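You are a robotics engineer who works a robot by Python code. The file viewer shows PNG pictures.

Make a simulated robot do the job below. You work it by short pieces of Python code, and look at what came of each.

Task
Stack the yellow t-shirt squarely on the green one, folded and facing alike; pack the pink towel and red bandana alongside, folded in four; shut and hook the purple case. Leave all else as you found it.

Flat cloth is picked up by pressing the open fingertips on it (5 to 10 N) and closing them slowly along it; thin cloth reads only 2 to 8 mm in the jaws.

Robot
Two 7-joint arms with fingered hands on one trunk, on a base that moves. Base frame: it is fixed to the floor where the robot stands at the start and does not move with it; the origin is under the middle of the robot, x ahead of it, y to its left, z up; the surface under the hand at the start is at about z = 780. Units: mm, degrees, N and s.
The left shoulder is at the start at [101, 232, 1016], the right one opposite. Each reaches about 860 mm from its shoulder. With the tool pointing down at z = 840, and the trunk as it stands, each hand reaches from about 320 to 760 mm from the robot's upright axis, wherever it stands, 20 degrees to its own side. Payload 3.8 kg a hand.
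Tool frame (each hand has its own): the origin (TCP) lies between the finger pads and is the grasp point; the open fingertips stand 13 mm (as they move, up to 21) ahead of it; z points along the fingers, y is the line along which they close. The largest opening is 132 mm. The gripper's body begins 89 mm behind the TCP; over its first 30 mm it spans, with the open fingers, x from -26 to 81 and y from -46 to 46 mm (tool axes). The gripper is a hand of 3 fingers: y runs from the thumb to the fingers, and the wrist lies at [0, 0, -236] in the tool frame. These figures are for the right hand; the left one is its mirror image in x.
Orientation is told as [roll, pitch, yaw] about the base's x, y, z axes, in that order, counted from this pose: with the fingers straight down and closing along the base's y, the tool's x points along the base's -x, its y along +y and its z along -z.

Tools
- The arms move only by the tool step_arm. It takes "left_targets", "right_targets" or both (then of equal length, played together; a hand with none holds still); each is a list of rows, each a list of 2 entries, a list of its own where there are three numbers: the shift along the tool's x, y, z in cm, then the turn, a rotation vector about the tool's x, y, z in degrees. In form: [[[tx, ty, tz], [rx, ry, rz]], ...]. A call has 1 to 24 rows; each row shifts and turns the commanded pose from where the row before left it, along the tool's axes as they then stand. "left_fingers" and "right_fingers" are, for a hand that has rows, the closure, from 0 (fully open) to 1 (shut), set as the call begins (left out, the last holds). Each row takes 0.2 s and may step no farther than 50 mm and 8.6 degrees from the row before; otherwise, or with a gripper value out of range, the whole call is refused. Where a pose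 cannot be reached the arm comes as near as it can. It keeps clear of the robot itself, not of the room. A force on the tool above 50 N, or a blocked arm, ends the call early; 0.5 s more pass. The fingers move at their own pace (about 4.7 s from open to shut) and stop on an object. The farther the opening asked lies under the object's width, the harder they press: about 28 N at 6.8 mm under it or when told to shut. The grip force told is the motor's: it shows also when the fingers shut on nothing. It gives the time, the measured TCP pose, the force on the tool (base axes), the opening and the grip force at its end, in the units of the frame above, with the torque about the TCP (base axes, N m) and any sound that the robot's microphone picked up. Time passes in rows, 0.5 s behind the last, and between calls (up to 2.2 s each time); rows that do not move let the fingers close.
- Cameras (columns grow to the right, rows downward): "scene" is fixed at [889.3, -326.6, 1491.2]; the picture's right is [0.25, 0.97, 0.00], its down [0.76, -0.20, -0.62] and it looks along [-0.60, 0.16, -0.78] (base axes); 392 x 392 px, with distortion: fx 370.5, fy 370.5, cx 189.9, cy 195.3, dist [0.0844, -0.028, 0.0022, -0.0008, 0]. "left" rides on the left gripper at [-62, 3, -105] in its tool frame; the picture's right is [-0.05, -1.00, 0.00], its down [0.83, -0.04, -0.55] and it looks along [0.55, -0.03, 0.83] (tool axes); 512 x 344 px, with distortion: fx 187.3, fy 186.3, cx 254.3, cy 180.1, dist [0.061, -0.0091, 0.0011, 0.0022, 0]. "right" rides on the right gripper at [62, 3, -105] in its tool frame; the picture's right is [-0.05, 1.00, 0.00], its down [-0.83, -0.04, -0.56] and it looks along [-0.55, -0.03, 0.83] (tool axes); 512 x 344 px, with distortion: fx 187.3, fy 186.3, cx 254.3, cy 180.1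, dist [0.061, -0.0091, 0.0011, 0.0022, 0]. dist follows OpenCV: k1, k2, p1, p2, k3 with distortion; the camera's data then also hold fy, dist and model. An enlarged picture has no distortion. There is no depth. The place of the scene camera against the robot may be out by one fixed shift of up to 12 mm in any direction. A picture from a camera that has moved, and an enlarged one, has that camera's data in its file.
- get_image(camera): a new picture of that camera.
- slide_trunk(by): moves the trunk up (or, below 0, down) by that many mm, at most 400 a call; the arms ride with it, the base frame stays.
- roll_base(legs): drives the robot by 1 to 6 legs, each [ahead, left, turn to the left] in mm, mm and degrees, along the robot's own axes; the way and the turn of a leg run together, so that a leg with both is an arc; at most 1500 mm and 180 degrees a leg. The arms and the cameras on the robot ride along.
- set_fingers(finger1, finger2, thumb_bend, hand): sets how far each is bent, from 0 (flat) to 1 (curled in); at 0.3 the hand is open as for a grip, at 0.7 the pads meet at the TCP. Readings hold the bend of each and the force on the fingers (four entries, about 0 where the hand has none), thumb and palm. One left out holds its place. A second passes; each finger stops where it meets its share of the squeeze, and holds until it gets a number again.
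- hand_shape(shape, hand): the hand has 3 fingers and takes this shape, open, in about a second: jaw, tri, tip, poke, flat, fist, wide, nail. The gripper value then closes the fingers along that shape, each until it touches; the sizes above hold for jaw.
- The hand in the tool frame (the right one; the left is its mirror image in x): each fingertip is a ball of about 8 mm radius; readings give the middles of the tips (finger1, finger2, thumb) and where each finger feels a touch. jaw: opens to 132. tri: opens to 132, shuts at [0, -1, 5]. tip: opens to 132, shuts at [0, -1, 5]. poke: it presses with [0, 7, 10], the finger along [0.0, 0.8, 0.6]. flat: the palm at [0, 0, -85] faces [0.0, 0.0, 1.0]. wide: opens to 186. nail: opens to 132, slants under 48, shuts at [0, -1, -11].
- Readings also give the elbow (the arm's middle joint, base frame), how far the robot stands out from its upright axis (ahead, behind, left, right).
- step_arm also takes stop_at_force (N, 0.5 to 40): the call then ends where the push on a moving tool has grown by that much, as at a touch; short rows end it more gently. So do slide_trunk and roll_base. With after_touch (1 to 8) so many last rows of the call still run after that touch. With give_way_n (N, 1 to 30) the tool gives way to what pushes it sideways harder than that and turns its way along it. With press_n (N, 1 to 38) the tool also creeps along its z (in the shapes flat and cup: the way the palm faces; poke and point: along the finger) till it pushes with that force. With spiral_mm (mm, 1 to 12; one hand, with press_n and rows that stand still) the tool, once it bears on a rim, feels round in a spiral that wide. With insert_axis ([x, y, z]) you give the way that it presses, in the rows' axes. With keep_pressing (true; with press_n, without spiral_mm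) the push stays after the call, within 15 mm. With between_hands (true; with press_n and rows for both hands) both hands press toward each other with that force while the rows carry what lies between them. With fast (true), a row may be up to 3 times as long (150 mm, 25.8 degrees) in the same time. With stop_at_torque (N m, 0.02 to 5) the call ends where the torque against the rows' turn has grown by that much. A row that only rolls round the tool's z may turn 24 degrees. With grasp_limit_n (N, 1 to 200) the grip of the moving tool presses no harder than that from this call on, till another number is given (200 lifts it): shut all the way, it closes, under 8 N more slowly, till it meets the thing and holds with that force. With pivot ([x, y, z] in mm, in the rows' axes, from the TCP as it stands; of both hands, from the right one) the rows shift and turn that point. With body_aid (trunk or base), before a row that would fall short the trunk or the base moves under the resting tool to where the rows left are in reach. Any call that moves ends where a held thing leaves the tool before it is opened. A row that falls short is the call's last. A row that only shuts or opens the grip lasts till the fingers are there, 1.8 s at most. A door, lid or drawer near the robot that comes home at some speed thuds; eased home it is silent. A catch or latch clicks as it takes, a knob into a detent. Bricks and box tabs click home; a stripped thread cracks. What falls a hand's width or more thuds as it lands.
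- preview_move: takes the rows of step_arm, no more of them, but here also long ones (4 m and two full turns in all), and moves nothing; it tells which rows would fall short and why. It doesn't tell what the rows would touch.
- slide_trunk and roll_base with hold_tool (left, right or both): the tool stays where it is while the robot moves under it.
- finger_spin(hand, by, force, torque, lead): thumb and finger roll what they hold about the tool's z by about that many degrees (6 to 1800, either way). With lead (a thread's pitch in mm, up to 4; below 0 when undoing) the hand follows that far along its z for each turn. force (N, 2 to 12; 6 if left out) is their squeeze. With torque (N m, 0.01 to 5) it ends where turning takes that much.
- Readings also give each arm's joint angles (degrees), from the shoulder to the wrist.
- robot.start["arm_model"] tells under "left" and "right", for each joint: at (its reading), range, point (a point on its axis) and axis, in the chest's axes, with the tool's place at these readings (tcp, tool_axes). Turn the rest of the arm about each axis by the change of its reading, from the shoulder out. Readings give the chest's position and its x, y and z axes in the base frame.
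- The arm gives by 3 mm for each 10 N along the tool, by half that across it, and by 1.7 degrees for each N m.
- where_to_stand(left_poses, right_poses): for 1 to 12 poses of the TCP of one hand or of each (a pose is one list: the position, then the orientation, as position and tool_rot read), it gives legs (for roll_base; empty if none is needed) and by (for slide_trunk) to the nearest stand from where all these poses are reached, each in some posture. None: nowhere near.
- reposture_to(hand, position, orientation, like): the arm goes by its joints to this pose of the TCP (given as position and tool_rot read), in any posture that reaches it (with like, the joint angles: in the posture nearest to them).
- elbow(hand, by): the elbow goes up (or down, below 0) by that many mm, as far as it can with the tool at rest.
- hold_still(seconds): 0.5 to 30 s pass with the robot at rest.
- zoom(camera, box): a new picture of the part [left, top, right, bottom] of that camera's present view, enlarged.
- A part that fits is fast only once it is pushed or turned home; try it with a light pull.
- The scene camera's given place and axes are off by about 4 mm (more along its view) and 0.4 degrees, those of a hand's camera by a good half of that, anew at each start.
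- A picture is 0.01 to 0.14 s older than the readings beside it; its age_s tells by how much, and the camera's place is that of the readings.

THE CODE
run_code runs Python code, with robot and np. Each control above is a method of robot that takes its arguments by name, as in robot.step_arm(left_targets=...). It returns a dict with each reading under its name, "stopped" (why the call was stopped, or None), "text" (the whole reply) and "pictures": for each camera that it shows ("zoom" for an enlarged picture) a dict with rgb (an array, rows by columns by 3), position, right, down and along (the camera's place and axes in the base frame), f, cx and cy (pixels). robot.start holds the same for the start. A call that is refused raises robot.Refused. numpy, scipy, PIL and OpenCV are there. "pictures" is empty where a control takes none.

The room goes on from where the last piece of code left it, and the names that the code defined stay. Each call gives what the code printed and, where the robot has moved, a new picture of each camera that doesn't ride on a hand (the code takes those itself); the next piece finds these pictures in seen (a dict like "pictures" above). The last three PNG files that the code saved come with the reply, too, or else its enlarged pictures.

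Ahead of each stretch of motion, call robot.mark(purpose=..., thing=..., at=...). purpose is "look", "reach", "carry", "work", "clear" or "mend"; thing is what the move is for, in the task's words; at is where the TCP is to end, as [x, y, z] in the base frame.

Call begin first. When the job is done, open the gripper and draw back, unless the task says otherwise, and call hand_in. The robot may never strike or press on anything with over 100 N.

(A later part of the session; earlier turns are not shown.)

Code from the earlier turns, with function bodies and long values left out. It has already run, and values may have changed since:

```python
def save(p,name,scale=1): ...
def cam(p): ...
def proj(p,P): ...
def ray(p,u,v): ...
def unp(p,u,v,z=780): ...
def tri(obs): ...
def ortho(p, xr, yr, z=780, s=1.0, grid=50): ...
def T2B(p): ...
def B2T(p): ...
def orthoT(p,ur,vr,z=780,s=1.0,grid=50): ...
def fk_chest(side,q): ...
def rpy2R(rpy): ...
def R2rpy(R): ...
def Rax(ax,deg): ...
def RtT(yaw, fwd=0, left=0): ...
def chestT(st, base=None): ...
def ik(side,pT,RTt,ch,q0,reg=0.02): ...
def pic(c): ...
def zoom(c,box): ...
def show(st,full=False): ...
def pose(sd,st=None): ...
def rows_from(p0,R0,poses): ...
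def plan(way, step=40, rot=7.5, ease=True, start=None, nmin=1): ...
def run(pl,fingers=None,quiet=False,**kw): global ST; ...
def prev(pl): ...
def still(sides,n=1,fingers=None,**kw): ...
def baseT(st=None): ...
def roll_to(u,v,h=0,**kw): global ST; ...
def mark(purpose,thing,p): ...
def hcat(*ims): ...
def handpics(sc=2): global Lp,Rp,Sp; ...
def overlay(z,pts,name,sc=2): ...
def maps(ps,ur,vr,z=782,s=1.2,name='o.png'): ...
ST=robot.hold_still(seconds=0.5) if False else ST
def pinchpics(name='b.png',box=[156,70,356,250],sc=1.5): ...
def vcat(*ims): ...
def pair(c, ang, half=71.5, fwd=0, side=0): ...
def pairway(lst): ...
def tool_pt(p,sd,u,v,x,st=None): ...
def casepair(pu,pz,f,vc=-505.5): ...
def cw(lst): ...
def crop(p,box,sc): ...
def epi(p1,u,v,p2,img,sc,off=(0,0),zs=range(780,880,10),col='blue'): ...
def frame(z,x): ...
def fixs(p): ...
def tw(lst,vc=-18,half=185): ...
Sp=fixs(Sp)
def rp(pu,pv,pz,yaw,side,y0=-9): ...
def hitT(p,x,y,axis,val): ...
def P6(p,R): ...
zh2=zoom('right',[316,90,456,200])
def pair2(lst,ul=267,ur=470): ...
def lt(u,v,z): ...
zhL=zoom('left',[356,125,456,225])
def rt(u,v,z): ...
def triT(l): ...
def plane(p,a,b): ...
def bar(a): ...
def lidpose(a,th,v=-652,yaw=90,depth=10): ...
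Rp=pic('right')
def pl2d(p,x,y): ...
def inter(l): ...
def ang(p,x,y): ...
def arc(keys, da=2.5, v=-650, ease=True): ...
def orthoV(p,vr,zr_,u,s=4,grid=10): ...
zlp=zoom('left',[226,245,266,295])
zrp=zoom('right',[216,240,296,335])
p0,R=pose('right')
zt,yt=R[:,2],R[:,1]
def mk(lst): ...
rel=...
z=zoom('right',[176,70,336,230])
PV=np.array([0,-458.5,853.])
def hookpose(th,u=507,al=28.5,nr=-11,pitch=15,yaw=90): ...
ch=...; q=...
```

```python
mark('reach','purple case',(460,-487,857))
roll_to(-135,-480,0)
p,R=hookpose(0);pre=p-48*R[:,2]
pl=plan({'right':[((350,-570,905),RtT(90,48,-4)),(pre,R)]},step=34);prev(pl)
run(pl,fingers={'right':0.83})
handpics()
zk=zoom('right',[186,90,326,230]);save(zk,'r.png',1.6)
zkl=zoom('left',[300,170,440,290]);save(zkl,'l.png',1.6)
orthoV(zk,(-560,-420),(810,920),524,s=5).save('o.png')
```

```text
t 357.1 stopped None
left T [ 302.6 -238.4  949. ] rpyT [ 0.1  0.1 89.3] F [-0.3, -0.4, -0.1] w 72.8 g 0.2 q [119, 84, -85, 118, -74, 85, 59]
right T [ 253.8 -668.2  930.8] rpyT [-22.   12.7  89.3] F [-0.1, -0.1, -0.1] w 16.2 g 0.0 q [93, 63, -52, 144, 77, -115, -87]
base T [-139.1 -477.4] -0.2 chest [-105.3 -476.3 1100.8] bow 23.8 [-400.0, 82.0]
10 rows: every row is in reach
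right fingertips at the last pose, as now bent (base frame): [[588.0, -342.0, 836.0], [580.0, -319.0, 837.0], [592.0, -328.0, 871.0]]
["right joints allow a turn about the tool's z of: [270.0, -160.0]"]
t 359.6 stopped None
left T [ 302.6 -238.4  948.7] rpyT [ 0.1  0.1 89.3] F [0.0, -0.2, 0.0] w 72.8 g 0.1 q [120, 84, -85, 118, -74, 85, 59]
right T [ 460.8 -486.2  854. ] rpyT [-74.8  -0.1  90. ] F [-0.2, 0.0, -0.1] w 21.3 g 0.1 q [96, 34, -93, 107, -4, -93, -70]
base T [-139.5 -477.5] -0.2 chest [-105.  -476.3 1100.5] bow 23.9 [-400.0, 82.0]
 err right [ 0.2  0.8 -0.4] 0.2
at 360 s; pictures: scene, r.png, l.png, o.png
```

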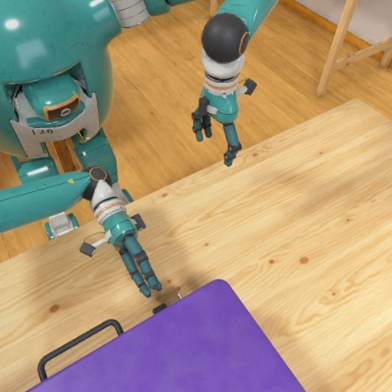

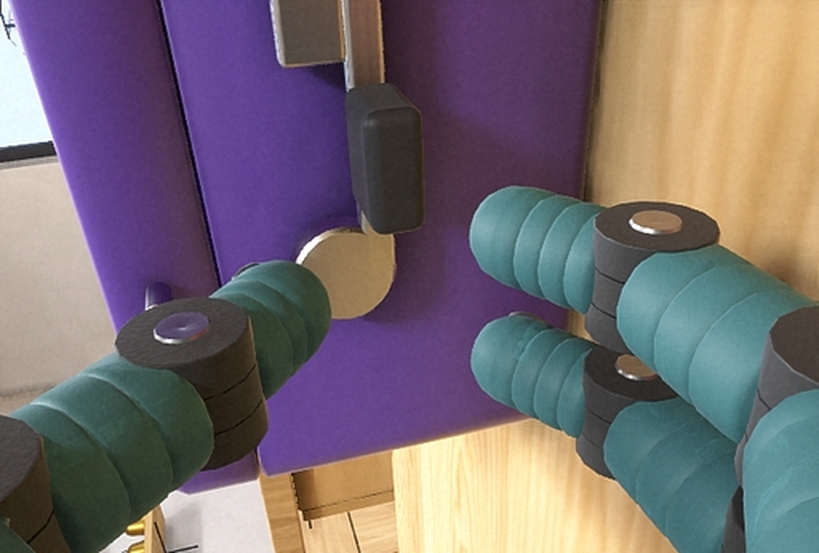

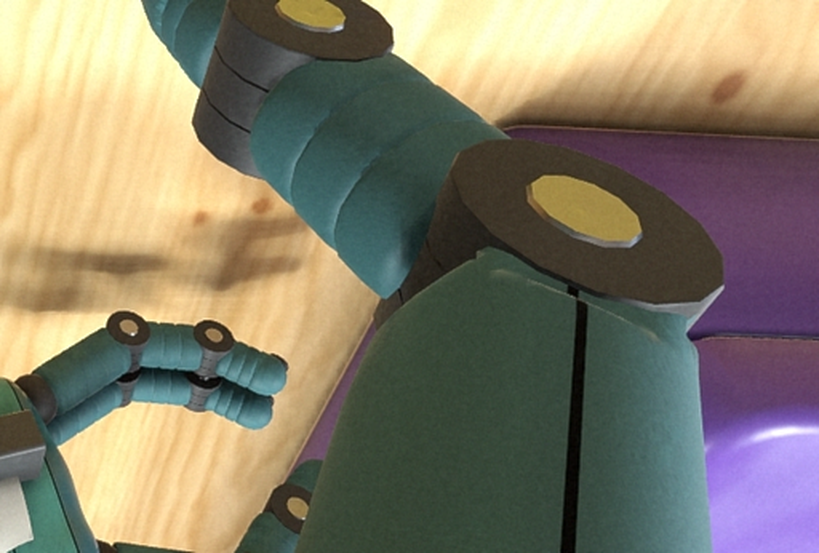

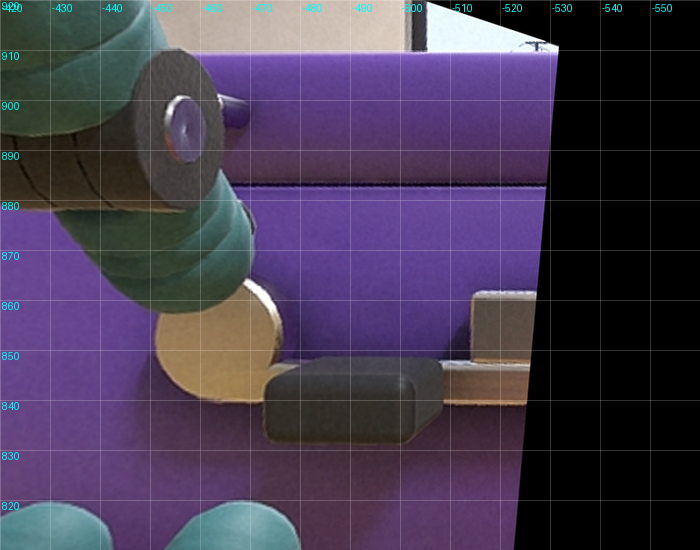

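```python
print('foot',[hitT(zk,x/1.6,y/1.6,2,783).round(1) for x,y in [(602,20),(590,150),(572,330)]])
print('disc',triT([(zk,345/1.6,273/1.6),(zrp,408/1.5,232/1.5)]),triT([(zk,345/1.6,273/1.6),(zlp,338/1.5,128/1.5)]),triT([(zk,345/1.6,273/1.6),(zhL,446/1.5,176/1.5)]))
print('nose corner',triT([(zk,283/1.6,65/1.6),(zh2,564/1.5,371/1.5)]))
for u in (521,524,527): print(u,'disc',hitT(zk,345/1.6,273/1.6,0,u).round(1),'tab outer face',hitT(zk,395/1.6,170/1.6,0,u-25).round(1))
print(ST['right_fingertips'])
p,R=pose('right');overlay(zk,[p+R@np.array(t) for t in ST['right_fingertips']],'b.png',1.6)
```

```text
foot [array([ 532.5, -514.6,  783. ]), array([ 532.9, -482.9,  783. ]), array([ 534.4, -426.2,  783. ])]
disc (array([ 518., -467.,  854.]), array([0.2, 0.2])) (array([ 520., -464.,  851.]), array([2.6, 2.6])) (array([ 532., -461.,  852.]), array([1.3, 1.3]))
nose corner (array([ 525., -512.,  862.]), array([2.6, 2.6]))
521 disc [ 521.  -465.6  853. ] tab outer face [ 496.  -498.8  844.8]
524 disc [ 524.  -464.   852.6] tab outer face [ 499.  -497.7  844.1]
527 disc [ 527.  -462.5  852.1] tab outer face [ 502.  -496.6  843.3]
[[12.1, 18.8, 5.7], [-10.8, 18.7, 4.9], [0.2, -21.7, 5.1]]
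at 360 s; pictures: b.png
```

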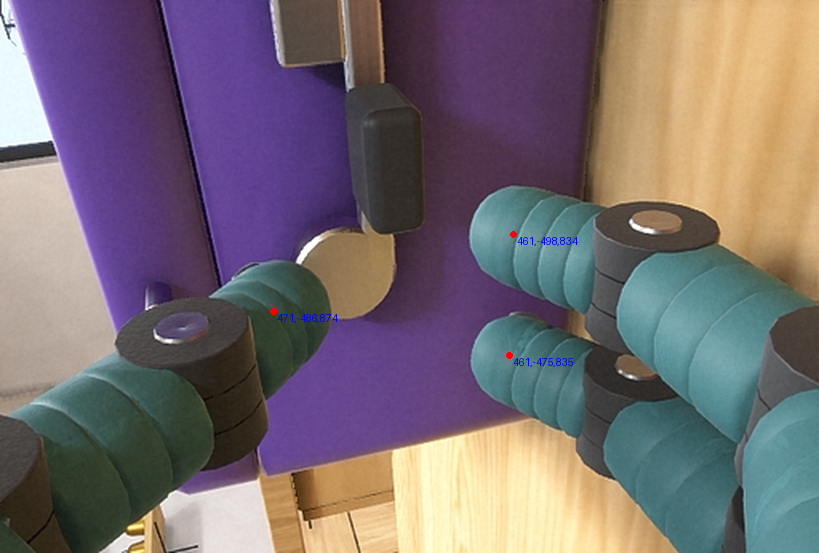

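```python
PV=np.array([0,-464,852.5])
def hp(th,u=505.5,nr=-8.5): return hookpose(th,u=u,al=28.5,nr=nr)
mark('reach','purple case',hp(0)[0])
p,R=hp(0)
run(plan({'right':[(p-20*R[:,2]+[0,0,-2],R),(p,R)]},step=12),stop_at_force=6)
z=zoom('right',[186,90,326,230]);save(z,'b0.png',1.4)
mark('work','purple case',hp(90)[0])
still(['right'],n=4,fingers={'right':1},grasp_limit_n=10)
print(ST['right_fingertips'],ST['right_finger forces'],ST['right_ft_torque'])
z=zoom('right',[186,90,326,230]);save(z,'b.png',1.4)
```

```text
["right joints allow a turn about the tool's z of: [280.0, -150.0]"]
t 361.9 stopped None
left T [ 302.7 -238.3  948.7] rpyT [ 0.1  0.1 89.3] F [-0.1, -0.2, 0.0] w 72.8 g 0.0 q [120, 84, -85, 118, -74, 85, 59]
right T [ 505.4 -493.   844.6] rpyT [-74.9  -0.1  90. ] F [-0.1, -0.1, 0.0] w 21.3 g 0.0 q [96, 34, -92, 99, -4, -84, -70]
base T [-139.5 -477.5] -0.2 chest [-105.1 -476.3 1100.5] bow 23.9 [-400.0, 82.0]
 err right [-0.1 -0.5  0.6] 0.1
["right joints allow a turn about the tool's z of: [280.0, -150.0]"]
t 363.7 stopped None
left T [ 302.7 -238.3  948.6] rpyT [ 0.1  0.1 89.3] F [0.0, -0.4, -0.2] w 72.8 g 0.1 q [119, 84, -85, 118, -74, 85, 59]
right T [ 505.6 -493.2  844.7] rpyT [-75.4   0.1  90. ] F [1.5, 0.5, 1.4] w 8.1 g 10.0 q [95, 34, -93, 99, -4, -84, -70]
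base T [-139.5 -477.5] -0.2 chest [-105.  -476.3 1100.5] bow 23.9 [-400.0, 82.0]
 err right [ 0.2 -0.2  0.1] 0.5
[[12.1, 12.2, 5.6], [-12.6, 11.6, 4.3], [0.0, -12.8, 4.4]] [4.7, 3.7, 0.0, 0.0, 10.1, 0.0] [0.06, -0.04, 0.05]
at 364 s; pictures: scene, b0.png, b.png
```

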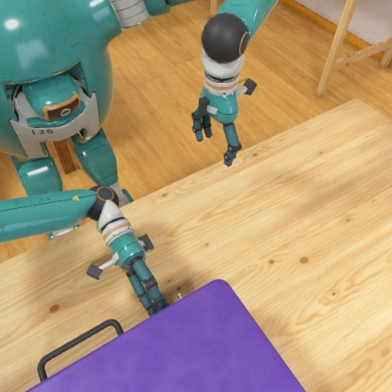

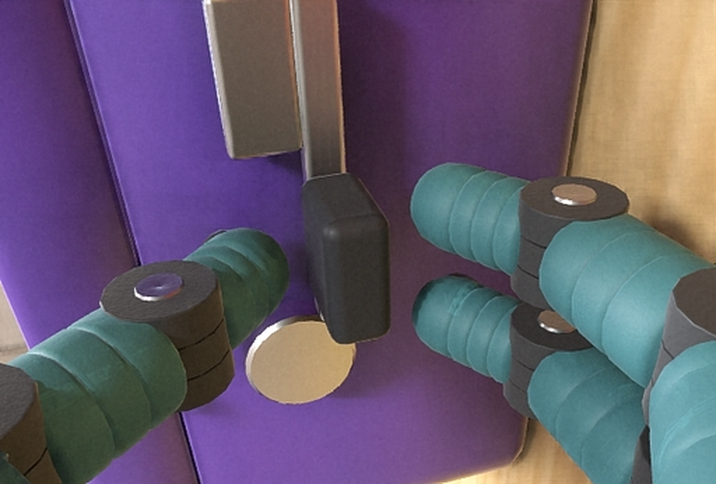

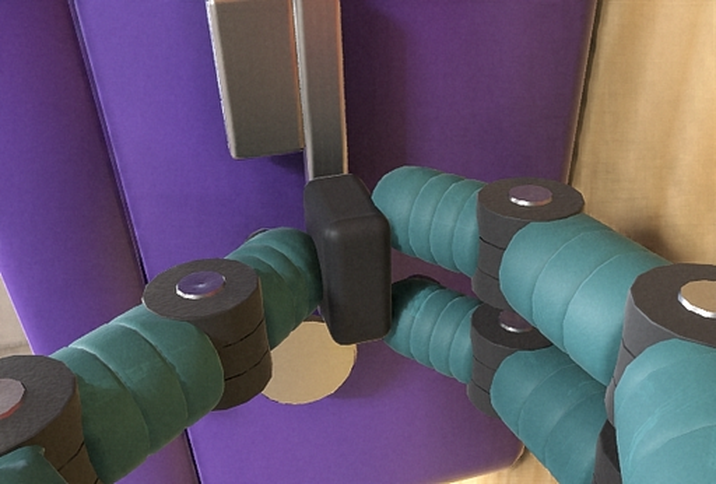

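```python
pl={'right':[hp(t,nr=-8) for t in (3,9,16,23,30,37,44,50)]};prev(pl)
run(pl,stop_at_force=10)
print(ST['right_fingertips'],ST['right_finger forces'],ST['right_ft_torque'])
z=zoom('right',[166,70,346,250]);save(z,'b.png',1.6)
zs=zoom('scene',[120,260,240,360]);save(zs,'s.png',1.4)
```

```text
8 rows: every row is in reach
right fingertips at the last pose, as now bent (base frame): [[633.0, -336.0, 870.0], [629.0, -321.0, 851.0], [631.0, -309.0, 876.0]]
["right joints allow a turn about the tool's z of: [350.0, -100.0]"]
t 365.8 stopped None
left T [ 302.5 -238.5  948.8] rpyT [ 0.1  0.1 89.3] F [0.0, -0.2, -0.1] w 72.8 g 0.0 q [120, 84, -85, 118, -74, 85, 59]
right T [ 504.9 -489.   869. ] rpyT [-74.7  50.   90.2] F [-1.9, -2.6, -0.4] w 8.7 g 9.6 q [108, 24, -106, 92, 10, -97, -107]
base T [-139.5 -477.5] -0.2 chest [-105.4 -476.6 1100. ] bow 23.9 [-400.0, 82.0]
 err right [-0.6 -0.5 -0.2] 0.2
[[11.3, 13.2, 5.3], [-12.1, 10.3, 5.4], [0.0, -12.8, 4.4]] [6.8, 4.0, 0.0, 0.0, 9.4, 0.0] [0.14, -0.02, 0.03]
at 366 s; pictures: scene, b.png, s.png
```

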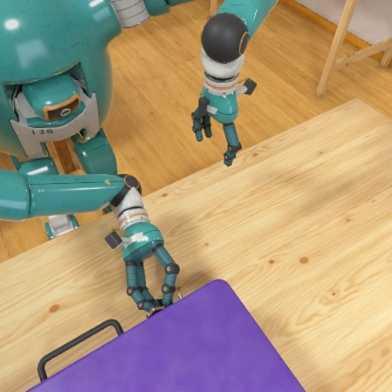

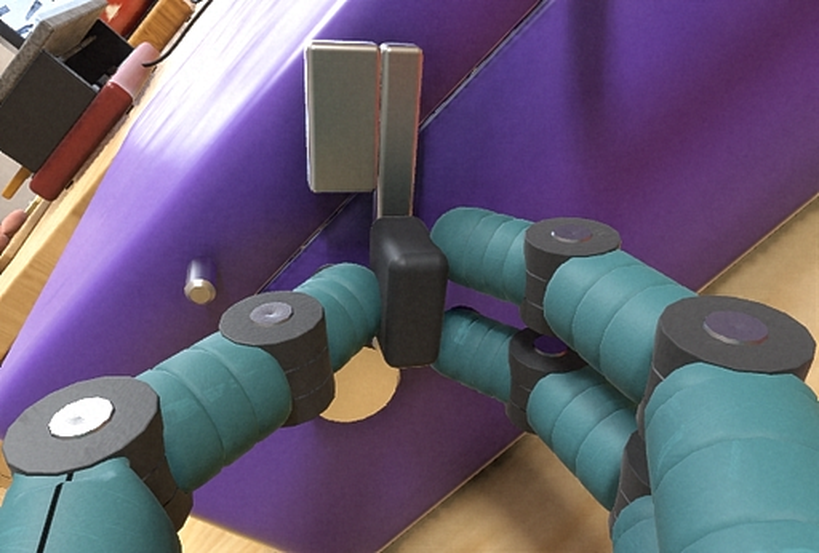

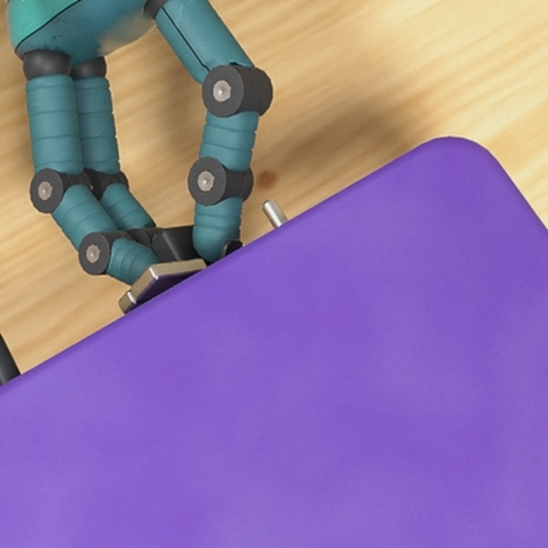

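```python
pl={'right':[hp(t,nr=-8) for t in (54,61,68,74,79,83,86,89,91,93)]};prev(pl)
run(pl,stop_at_force=6)
print(ST['right_fingertips'],ST['right_finger forces'],ST['right_ft_torque'])
z=zoom('right',[166,70,346,250]);save(z,'b.png',1.6)
zs=zoom('scene',[120,260,240,360]);save(zs,'s.png',1.4)
print(ST['text'][-600:])
```

```text
10 rows: every row is in reach
right fingertips at the last pose, as now bent (base frame): [[628.0, -314.0, 894.0], [627.0, -313.0, 870.0], [625.0, -288.0, 881.0]]
["right joints allow a turn about the tool's z of: [360.0, -50.0]"]
t 368.2 stopped None
left T [ 302.1 -238.4  949. ] rpyT [ 0.1  0.1 89.3] F [-0.1, -0.1, 0.1] w 72.8 g 0.0 q [120, 84, -85, 118, -74, 85, 59]
right T [ 505.1 -470.2  883.3] rpyT [110.1  86.9 -85.1] F [-2.5, -2.7, 3.0] w 8.7 g 10.3 q [115, 12, -118, 81, 17, -102, -138]
base T [-139.5 -477.5] -0.2 chest [-105.8 -476.6 1100.1] bow 23.9 [-400.0, 82.0]
 err right [-0.4  0.3  1.9] 0.3
[[11.3, 13.2, 5.3], [-12.1, 10.3, 5.4], [-0.2, -12.2, 3.5]] [7.5, 4.0, 0.1, 0.0, 9.8, 0.0] [0.14, 0.04, 0.08]
0, 0.1, 0.0, 9.8, 0.0]
right_fingertips: [[11.3, 13.2, 5.3], [-12.1, 10.3, 5.4], [-0.2, -12.2, 3.5]]
right_touch: [[11.5, 8.9, 4.2], [-10.4, 5.0, 2.7], [-1.5, -5.7, 5.8]]
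right_joint angles: [114.7, 12.5, -118.3, 81.4, 16.7, -102.3, -138.4]
right_elbow: [423.9, -526.0, 1080.8]
right joints allow a turn about the tool's z of: [360.0, -50.0]
trunk travel left (down, up): [-400.0, 82.0]
robot x, y, heading: [6.2, -497.4, 16.8]
stands out: [660.0, 280.0, 560.0, 310.0]
chest position: [38.2, -486.7, 1100.1]
chest axes: [[0.8757, 0.2638, -0.4045], [-0.2884, 0.9575, 0.0002], [0.3873, 0.1165, 0.9146]]
at 368 s; pictures: scene, b.png, s.png
```

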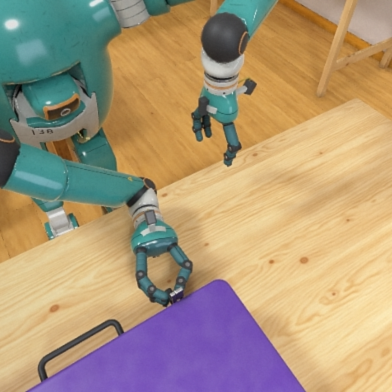

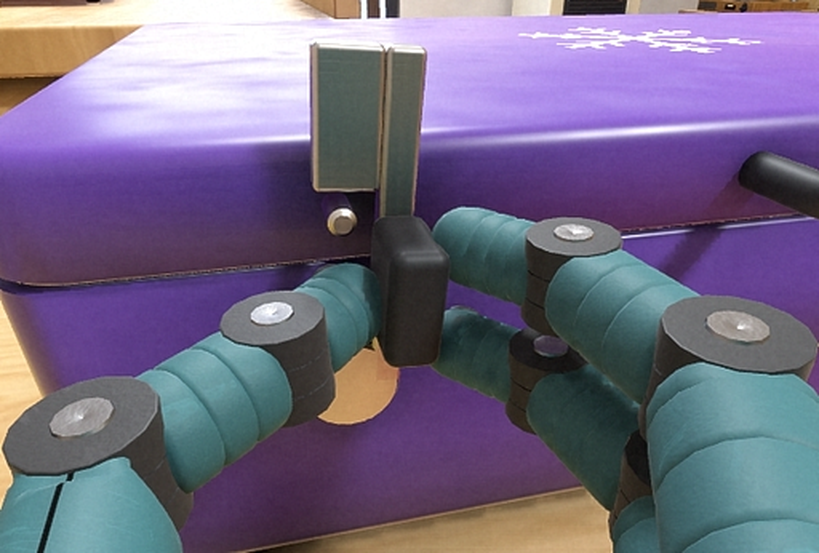

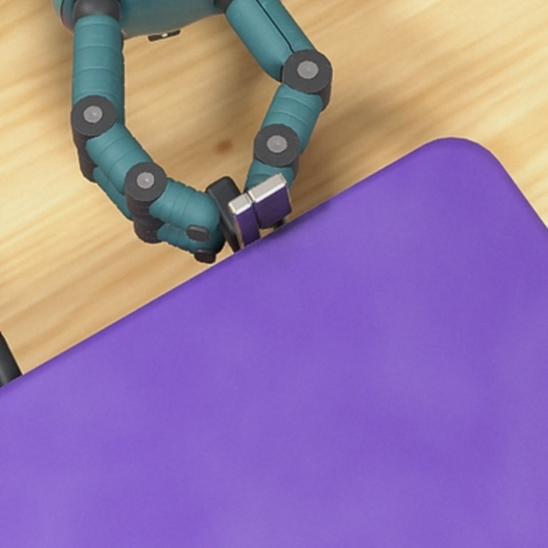

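```python
a0=orthoV(z,(-510,-420),(830,945),525,s=5)
pl={'right':[hp(t,nr=-8) for t in (94.5,96,97.5,99,100.5)]}
run(pl,stop_at_force=4,stop_at_torque=0.12)
print(ST['right_fingertips'],ST['right_finger forces'],ST['right_ft_torque'])
z=zoom('right',[166,70,346,250]);save(z,'b.png',1.6)
hcat(a0,orthoV(z,(-510,-420),(830,945),525,s=5)).save('o.png')
zs=zoom('scene',[120,260,240,360]);save(zs,'s.png',1.4)
```

```text
["right joints allow a turn about the tool's z of: [360.0, -50.0]"]
t 369.5 stopped None
left T [ 302.1 -238.5  948.9] rpyT [ 0.1  0.1 89.3] F [0.0, -0.3, -0.1] w 72.8 g 0.1 q [120, 84, -85, 118, -74, 85, 59]
right T [ 505.  -467.4  883.3] rpyT [106.5  79.8 -88.4] F [-1.7, -3.4, 3.2] w 7.6 g 9.6 q [115, 11, -121, 80, 17, -102, -143]
base T [-139.5 -477.5] -0.2 chest [-105.7 -476.7 1100. ] bow 23.9 [-400.0, 82.0]
 err right [-0.5 -0.7  1.3] 0.4
[[12.1, 14.5, 5.9], [-12.1, 10.3, 5.4], [-0.2, -12.2, 3.5]] [8.7, 3.2, 0.1, 0.1, 9.2, 0.0] [0.18, -0.04, 0.05]
at 370 s; pictures: scene, b.png, o.png, s.png
```

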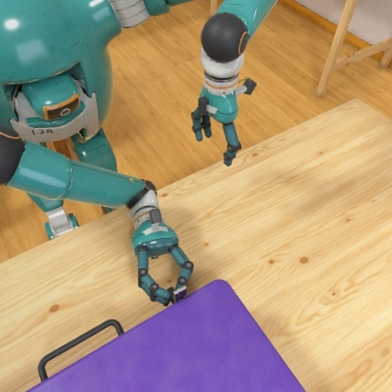

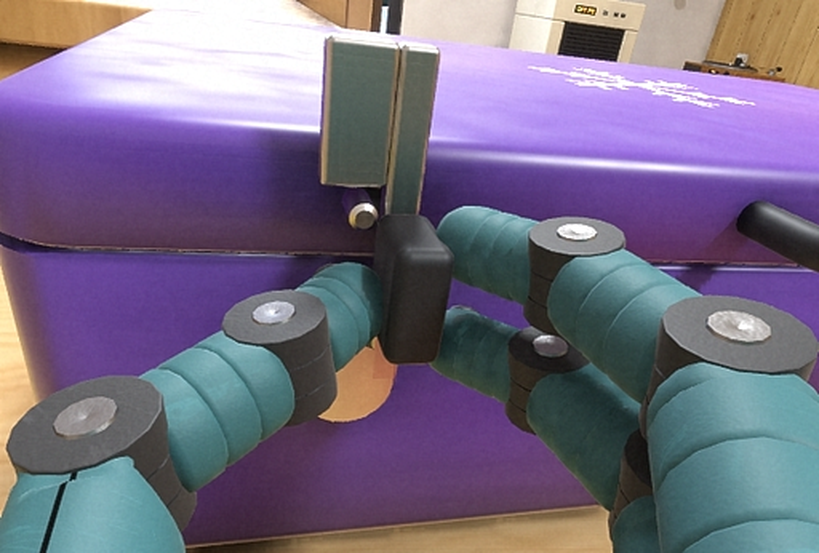

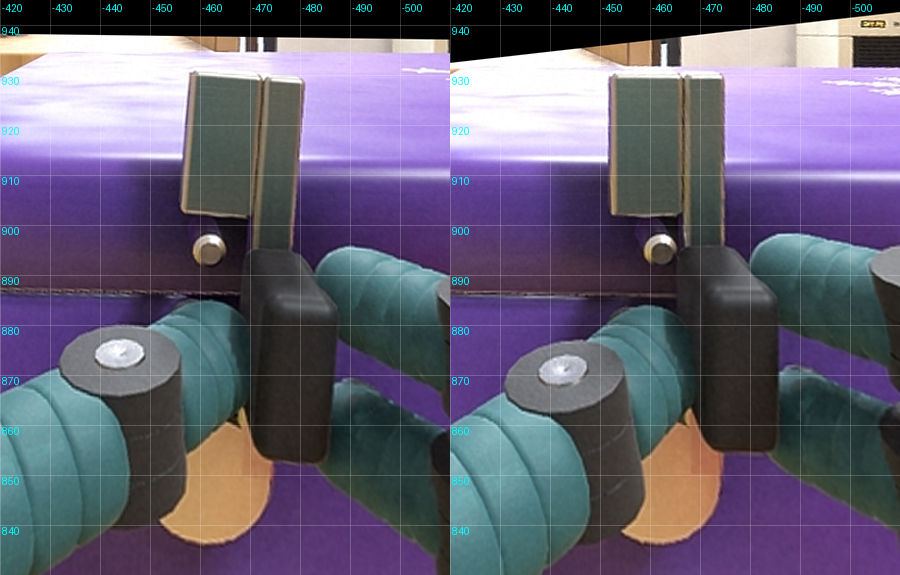

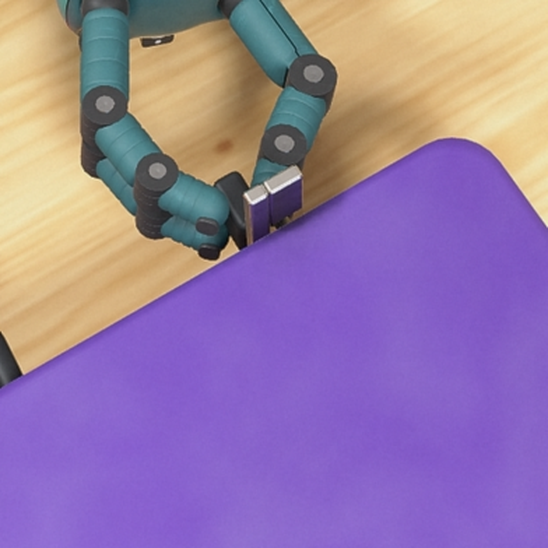

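```python
p0,R=pose('right');zt=R[:,2]
end=np.array([385,-500,950.])
mark('clear','purple case',end)
pl={'right':[(p0,R),(p0,R),(p0-4*zt,R),(p0-14*zt,R),(p0-30*zt,R),(p0-50*zt,R)]}
run(pl,fingers={'right':0.8},quiet=True)
pl2=plan({'right':[(np.array([420,-470,905.]),hp(80)[1]),(end,Rax('v',20)@hp(60)[1])]},step=30);prev(pl2)
run(pl2,fingers={'right':0.3})
handpics()
save(Sp,'s.png',2)
```

```text
["right joints allow a turn about the tool's z of: [360.0, -50.0]"]
8 rows: every row is in reach
right fingertips at the last pose, as now bent (base frame): [[521.0, -389.0, 949.0], [511.0, -380.0, 930.0], [521.0, -345.0, 956.0]]
["right joints allow a turn about the tool's z of: [290.0, -80.0]"]
t 374.9 stopped None
left T [ 302.6 -238.2  948.8] rpyT [ 0.1  0.1 89.3] F [-0.5, -0.1, -0.3] w 72.8 g 0.1 q [120, 84, -85, 118, -74, 85, 59]
right T [ 384.9 -499.9  949.5] rpyT [-39.2  54.3 120.2] F [-0.1, -0.1, 0.0] w 89.9 g 0.0 q [132, 31, -104, 120, 48, -102, -110]
base T [-139.5 -477.5] -0.2 chest [-104.8 -476.3 1099.1] bow 24.0 [-399.0, 82.0]
 err right [-0.1  0.1 -0.5] 0.3
at 375 s; pictures: scene, l.png, r.png, s.png
```

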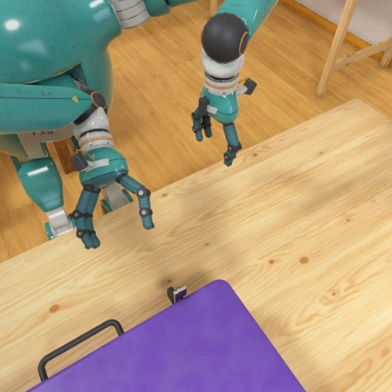

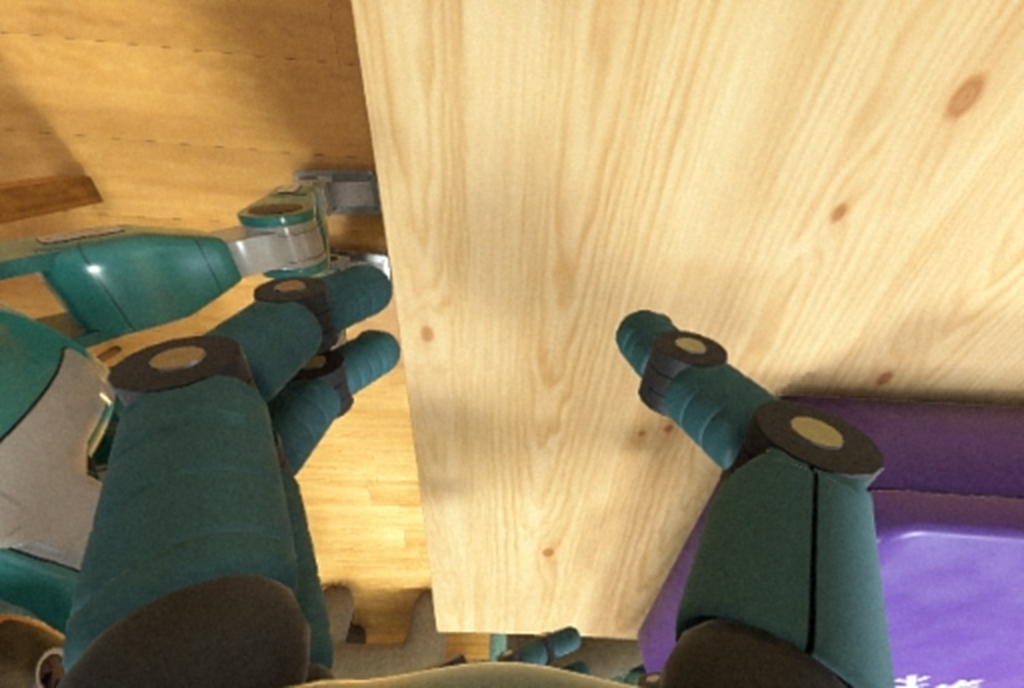

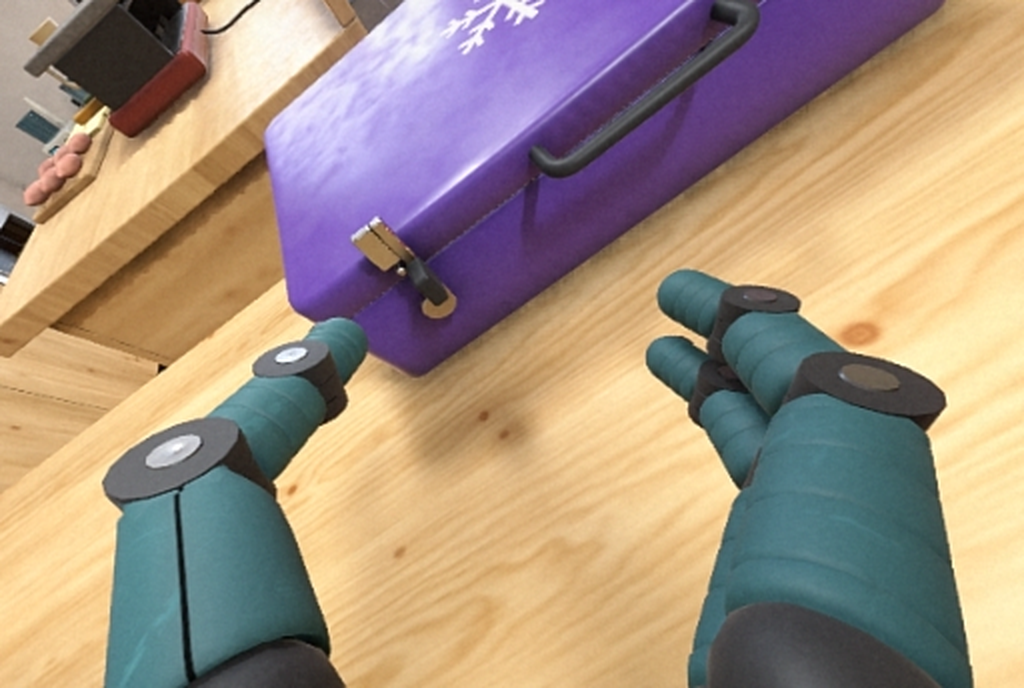

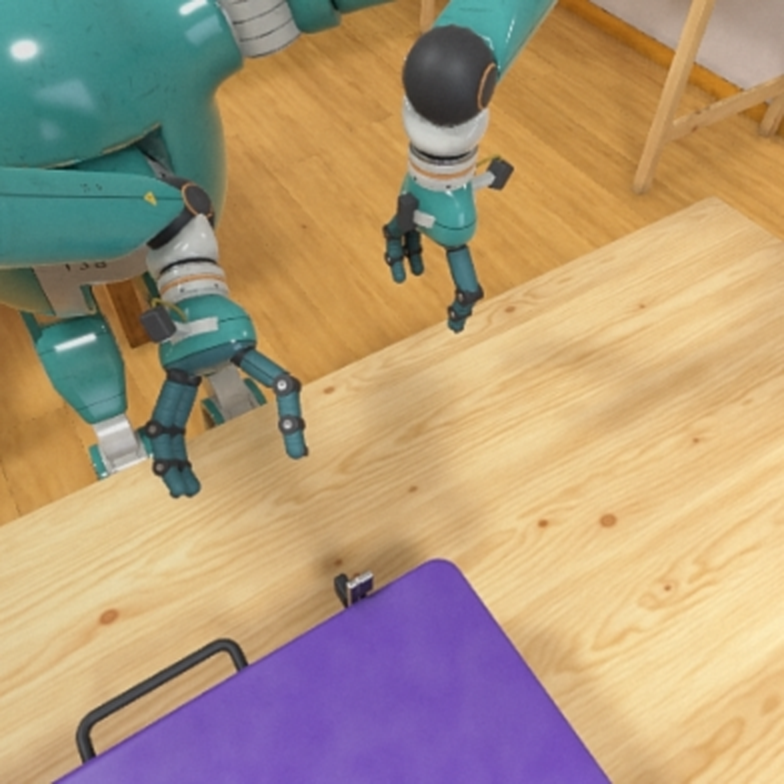

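```python
z=zoom('right',[160,95,250,175]);save(z,'b.png',1.5)
a=orthoV(z,(-510,-420),(830,945),525,s=5)
b=orthoV(Rp,(-890,-370),(770,945),533,s=2,grid=20)
vcat(a,b).save('o.png')
```

```text
at 375 s; pictures: b.png, o.png
```

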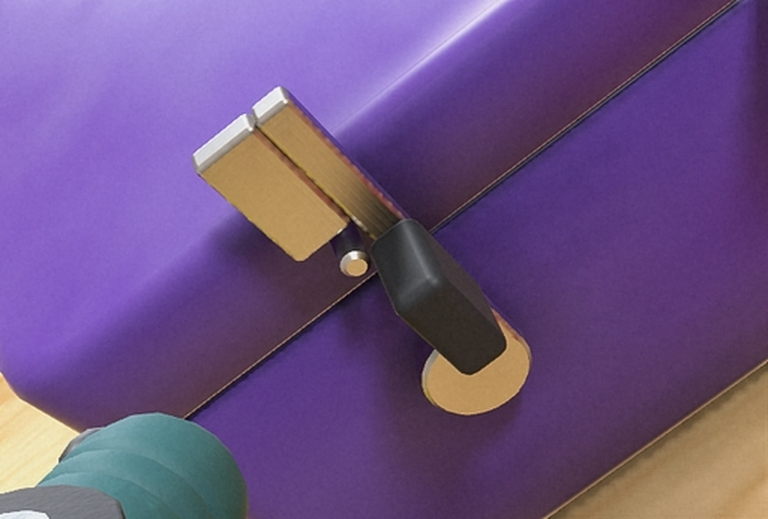

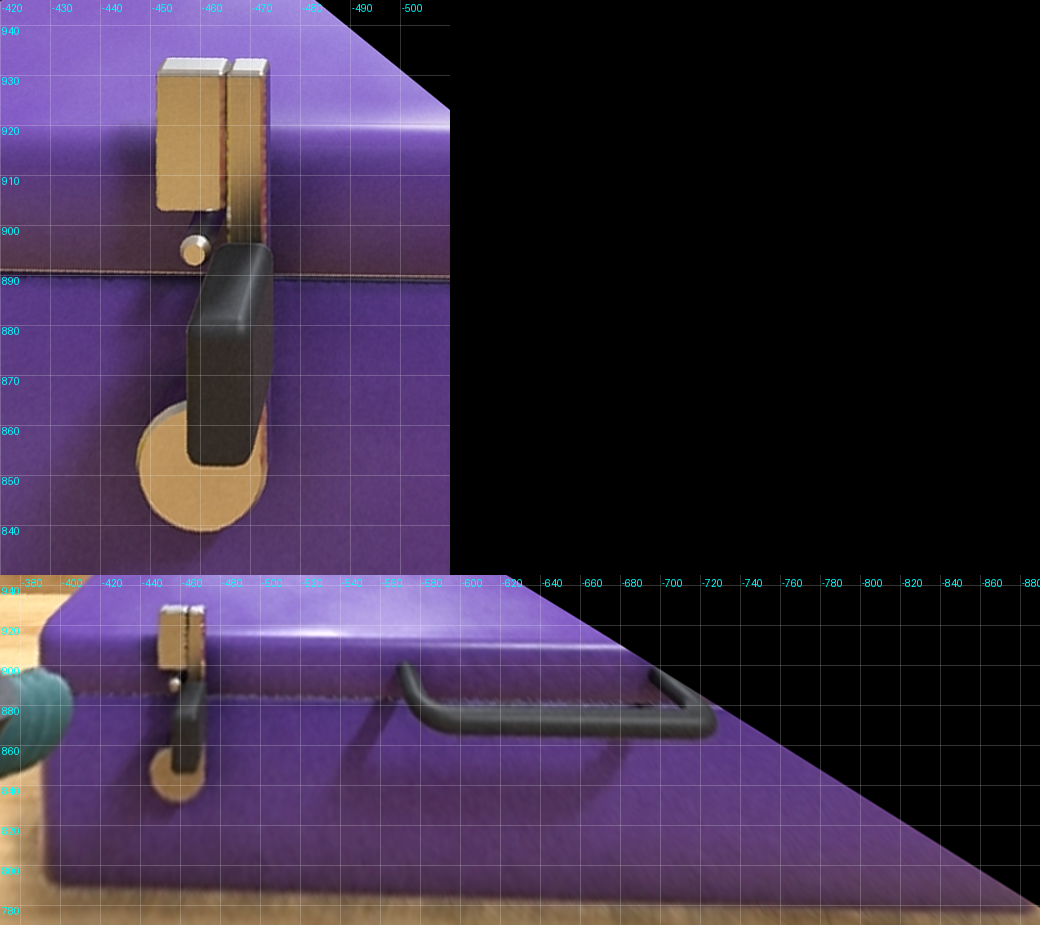

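Request:
hand_in()

```text
Handed in.
```

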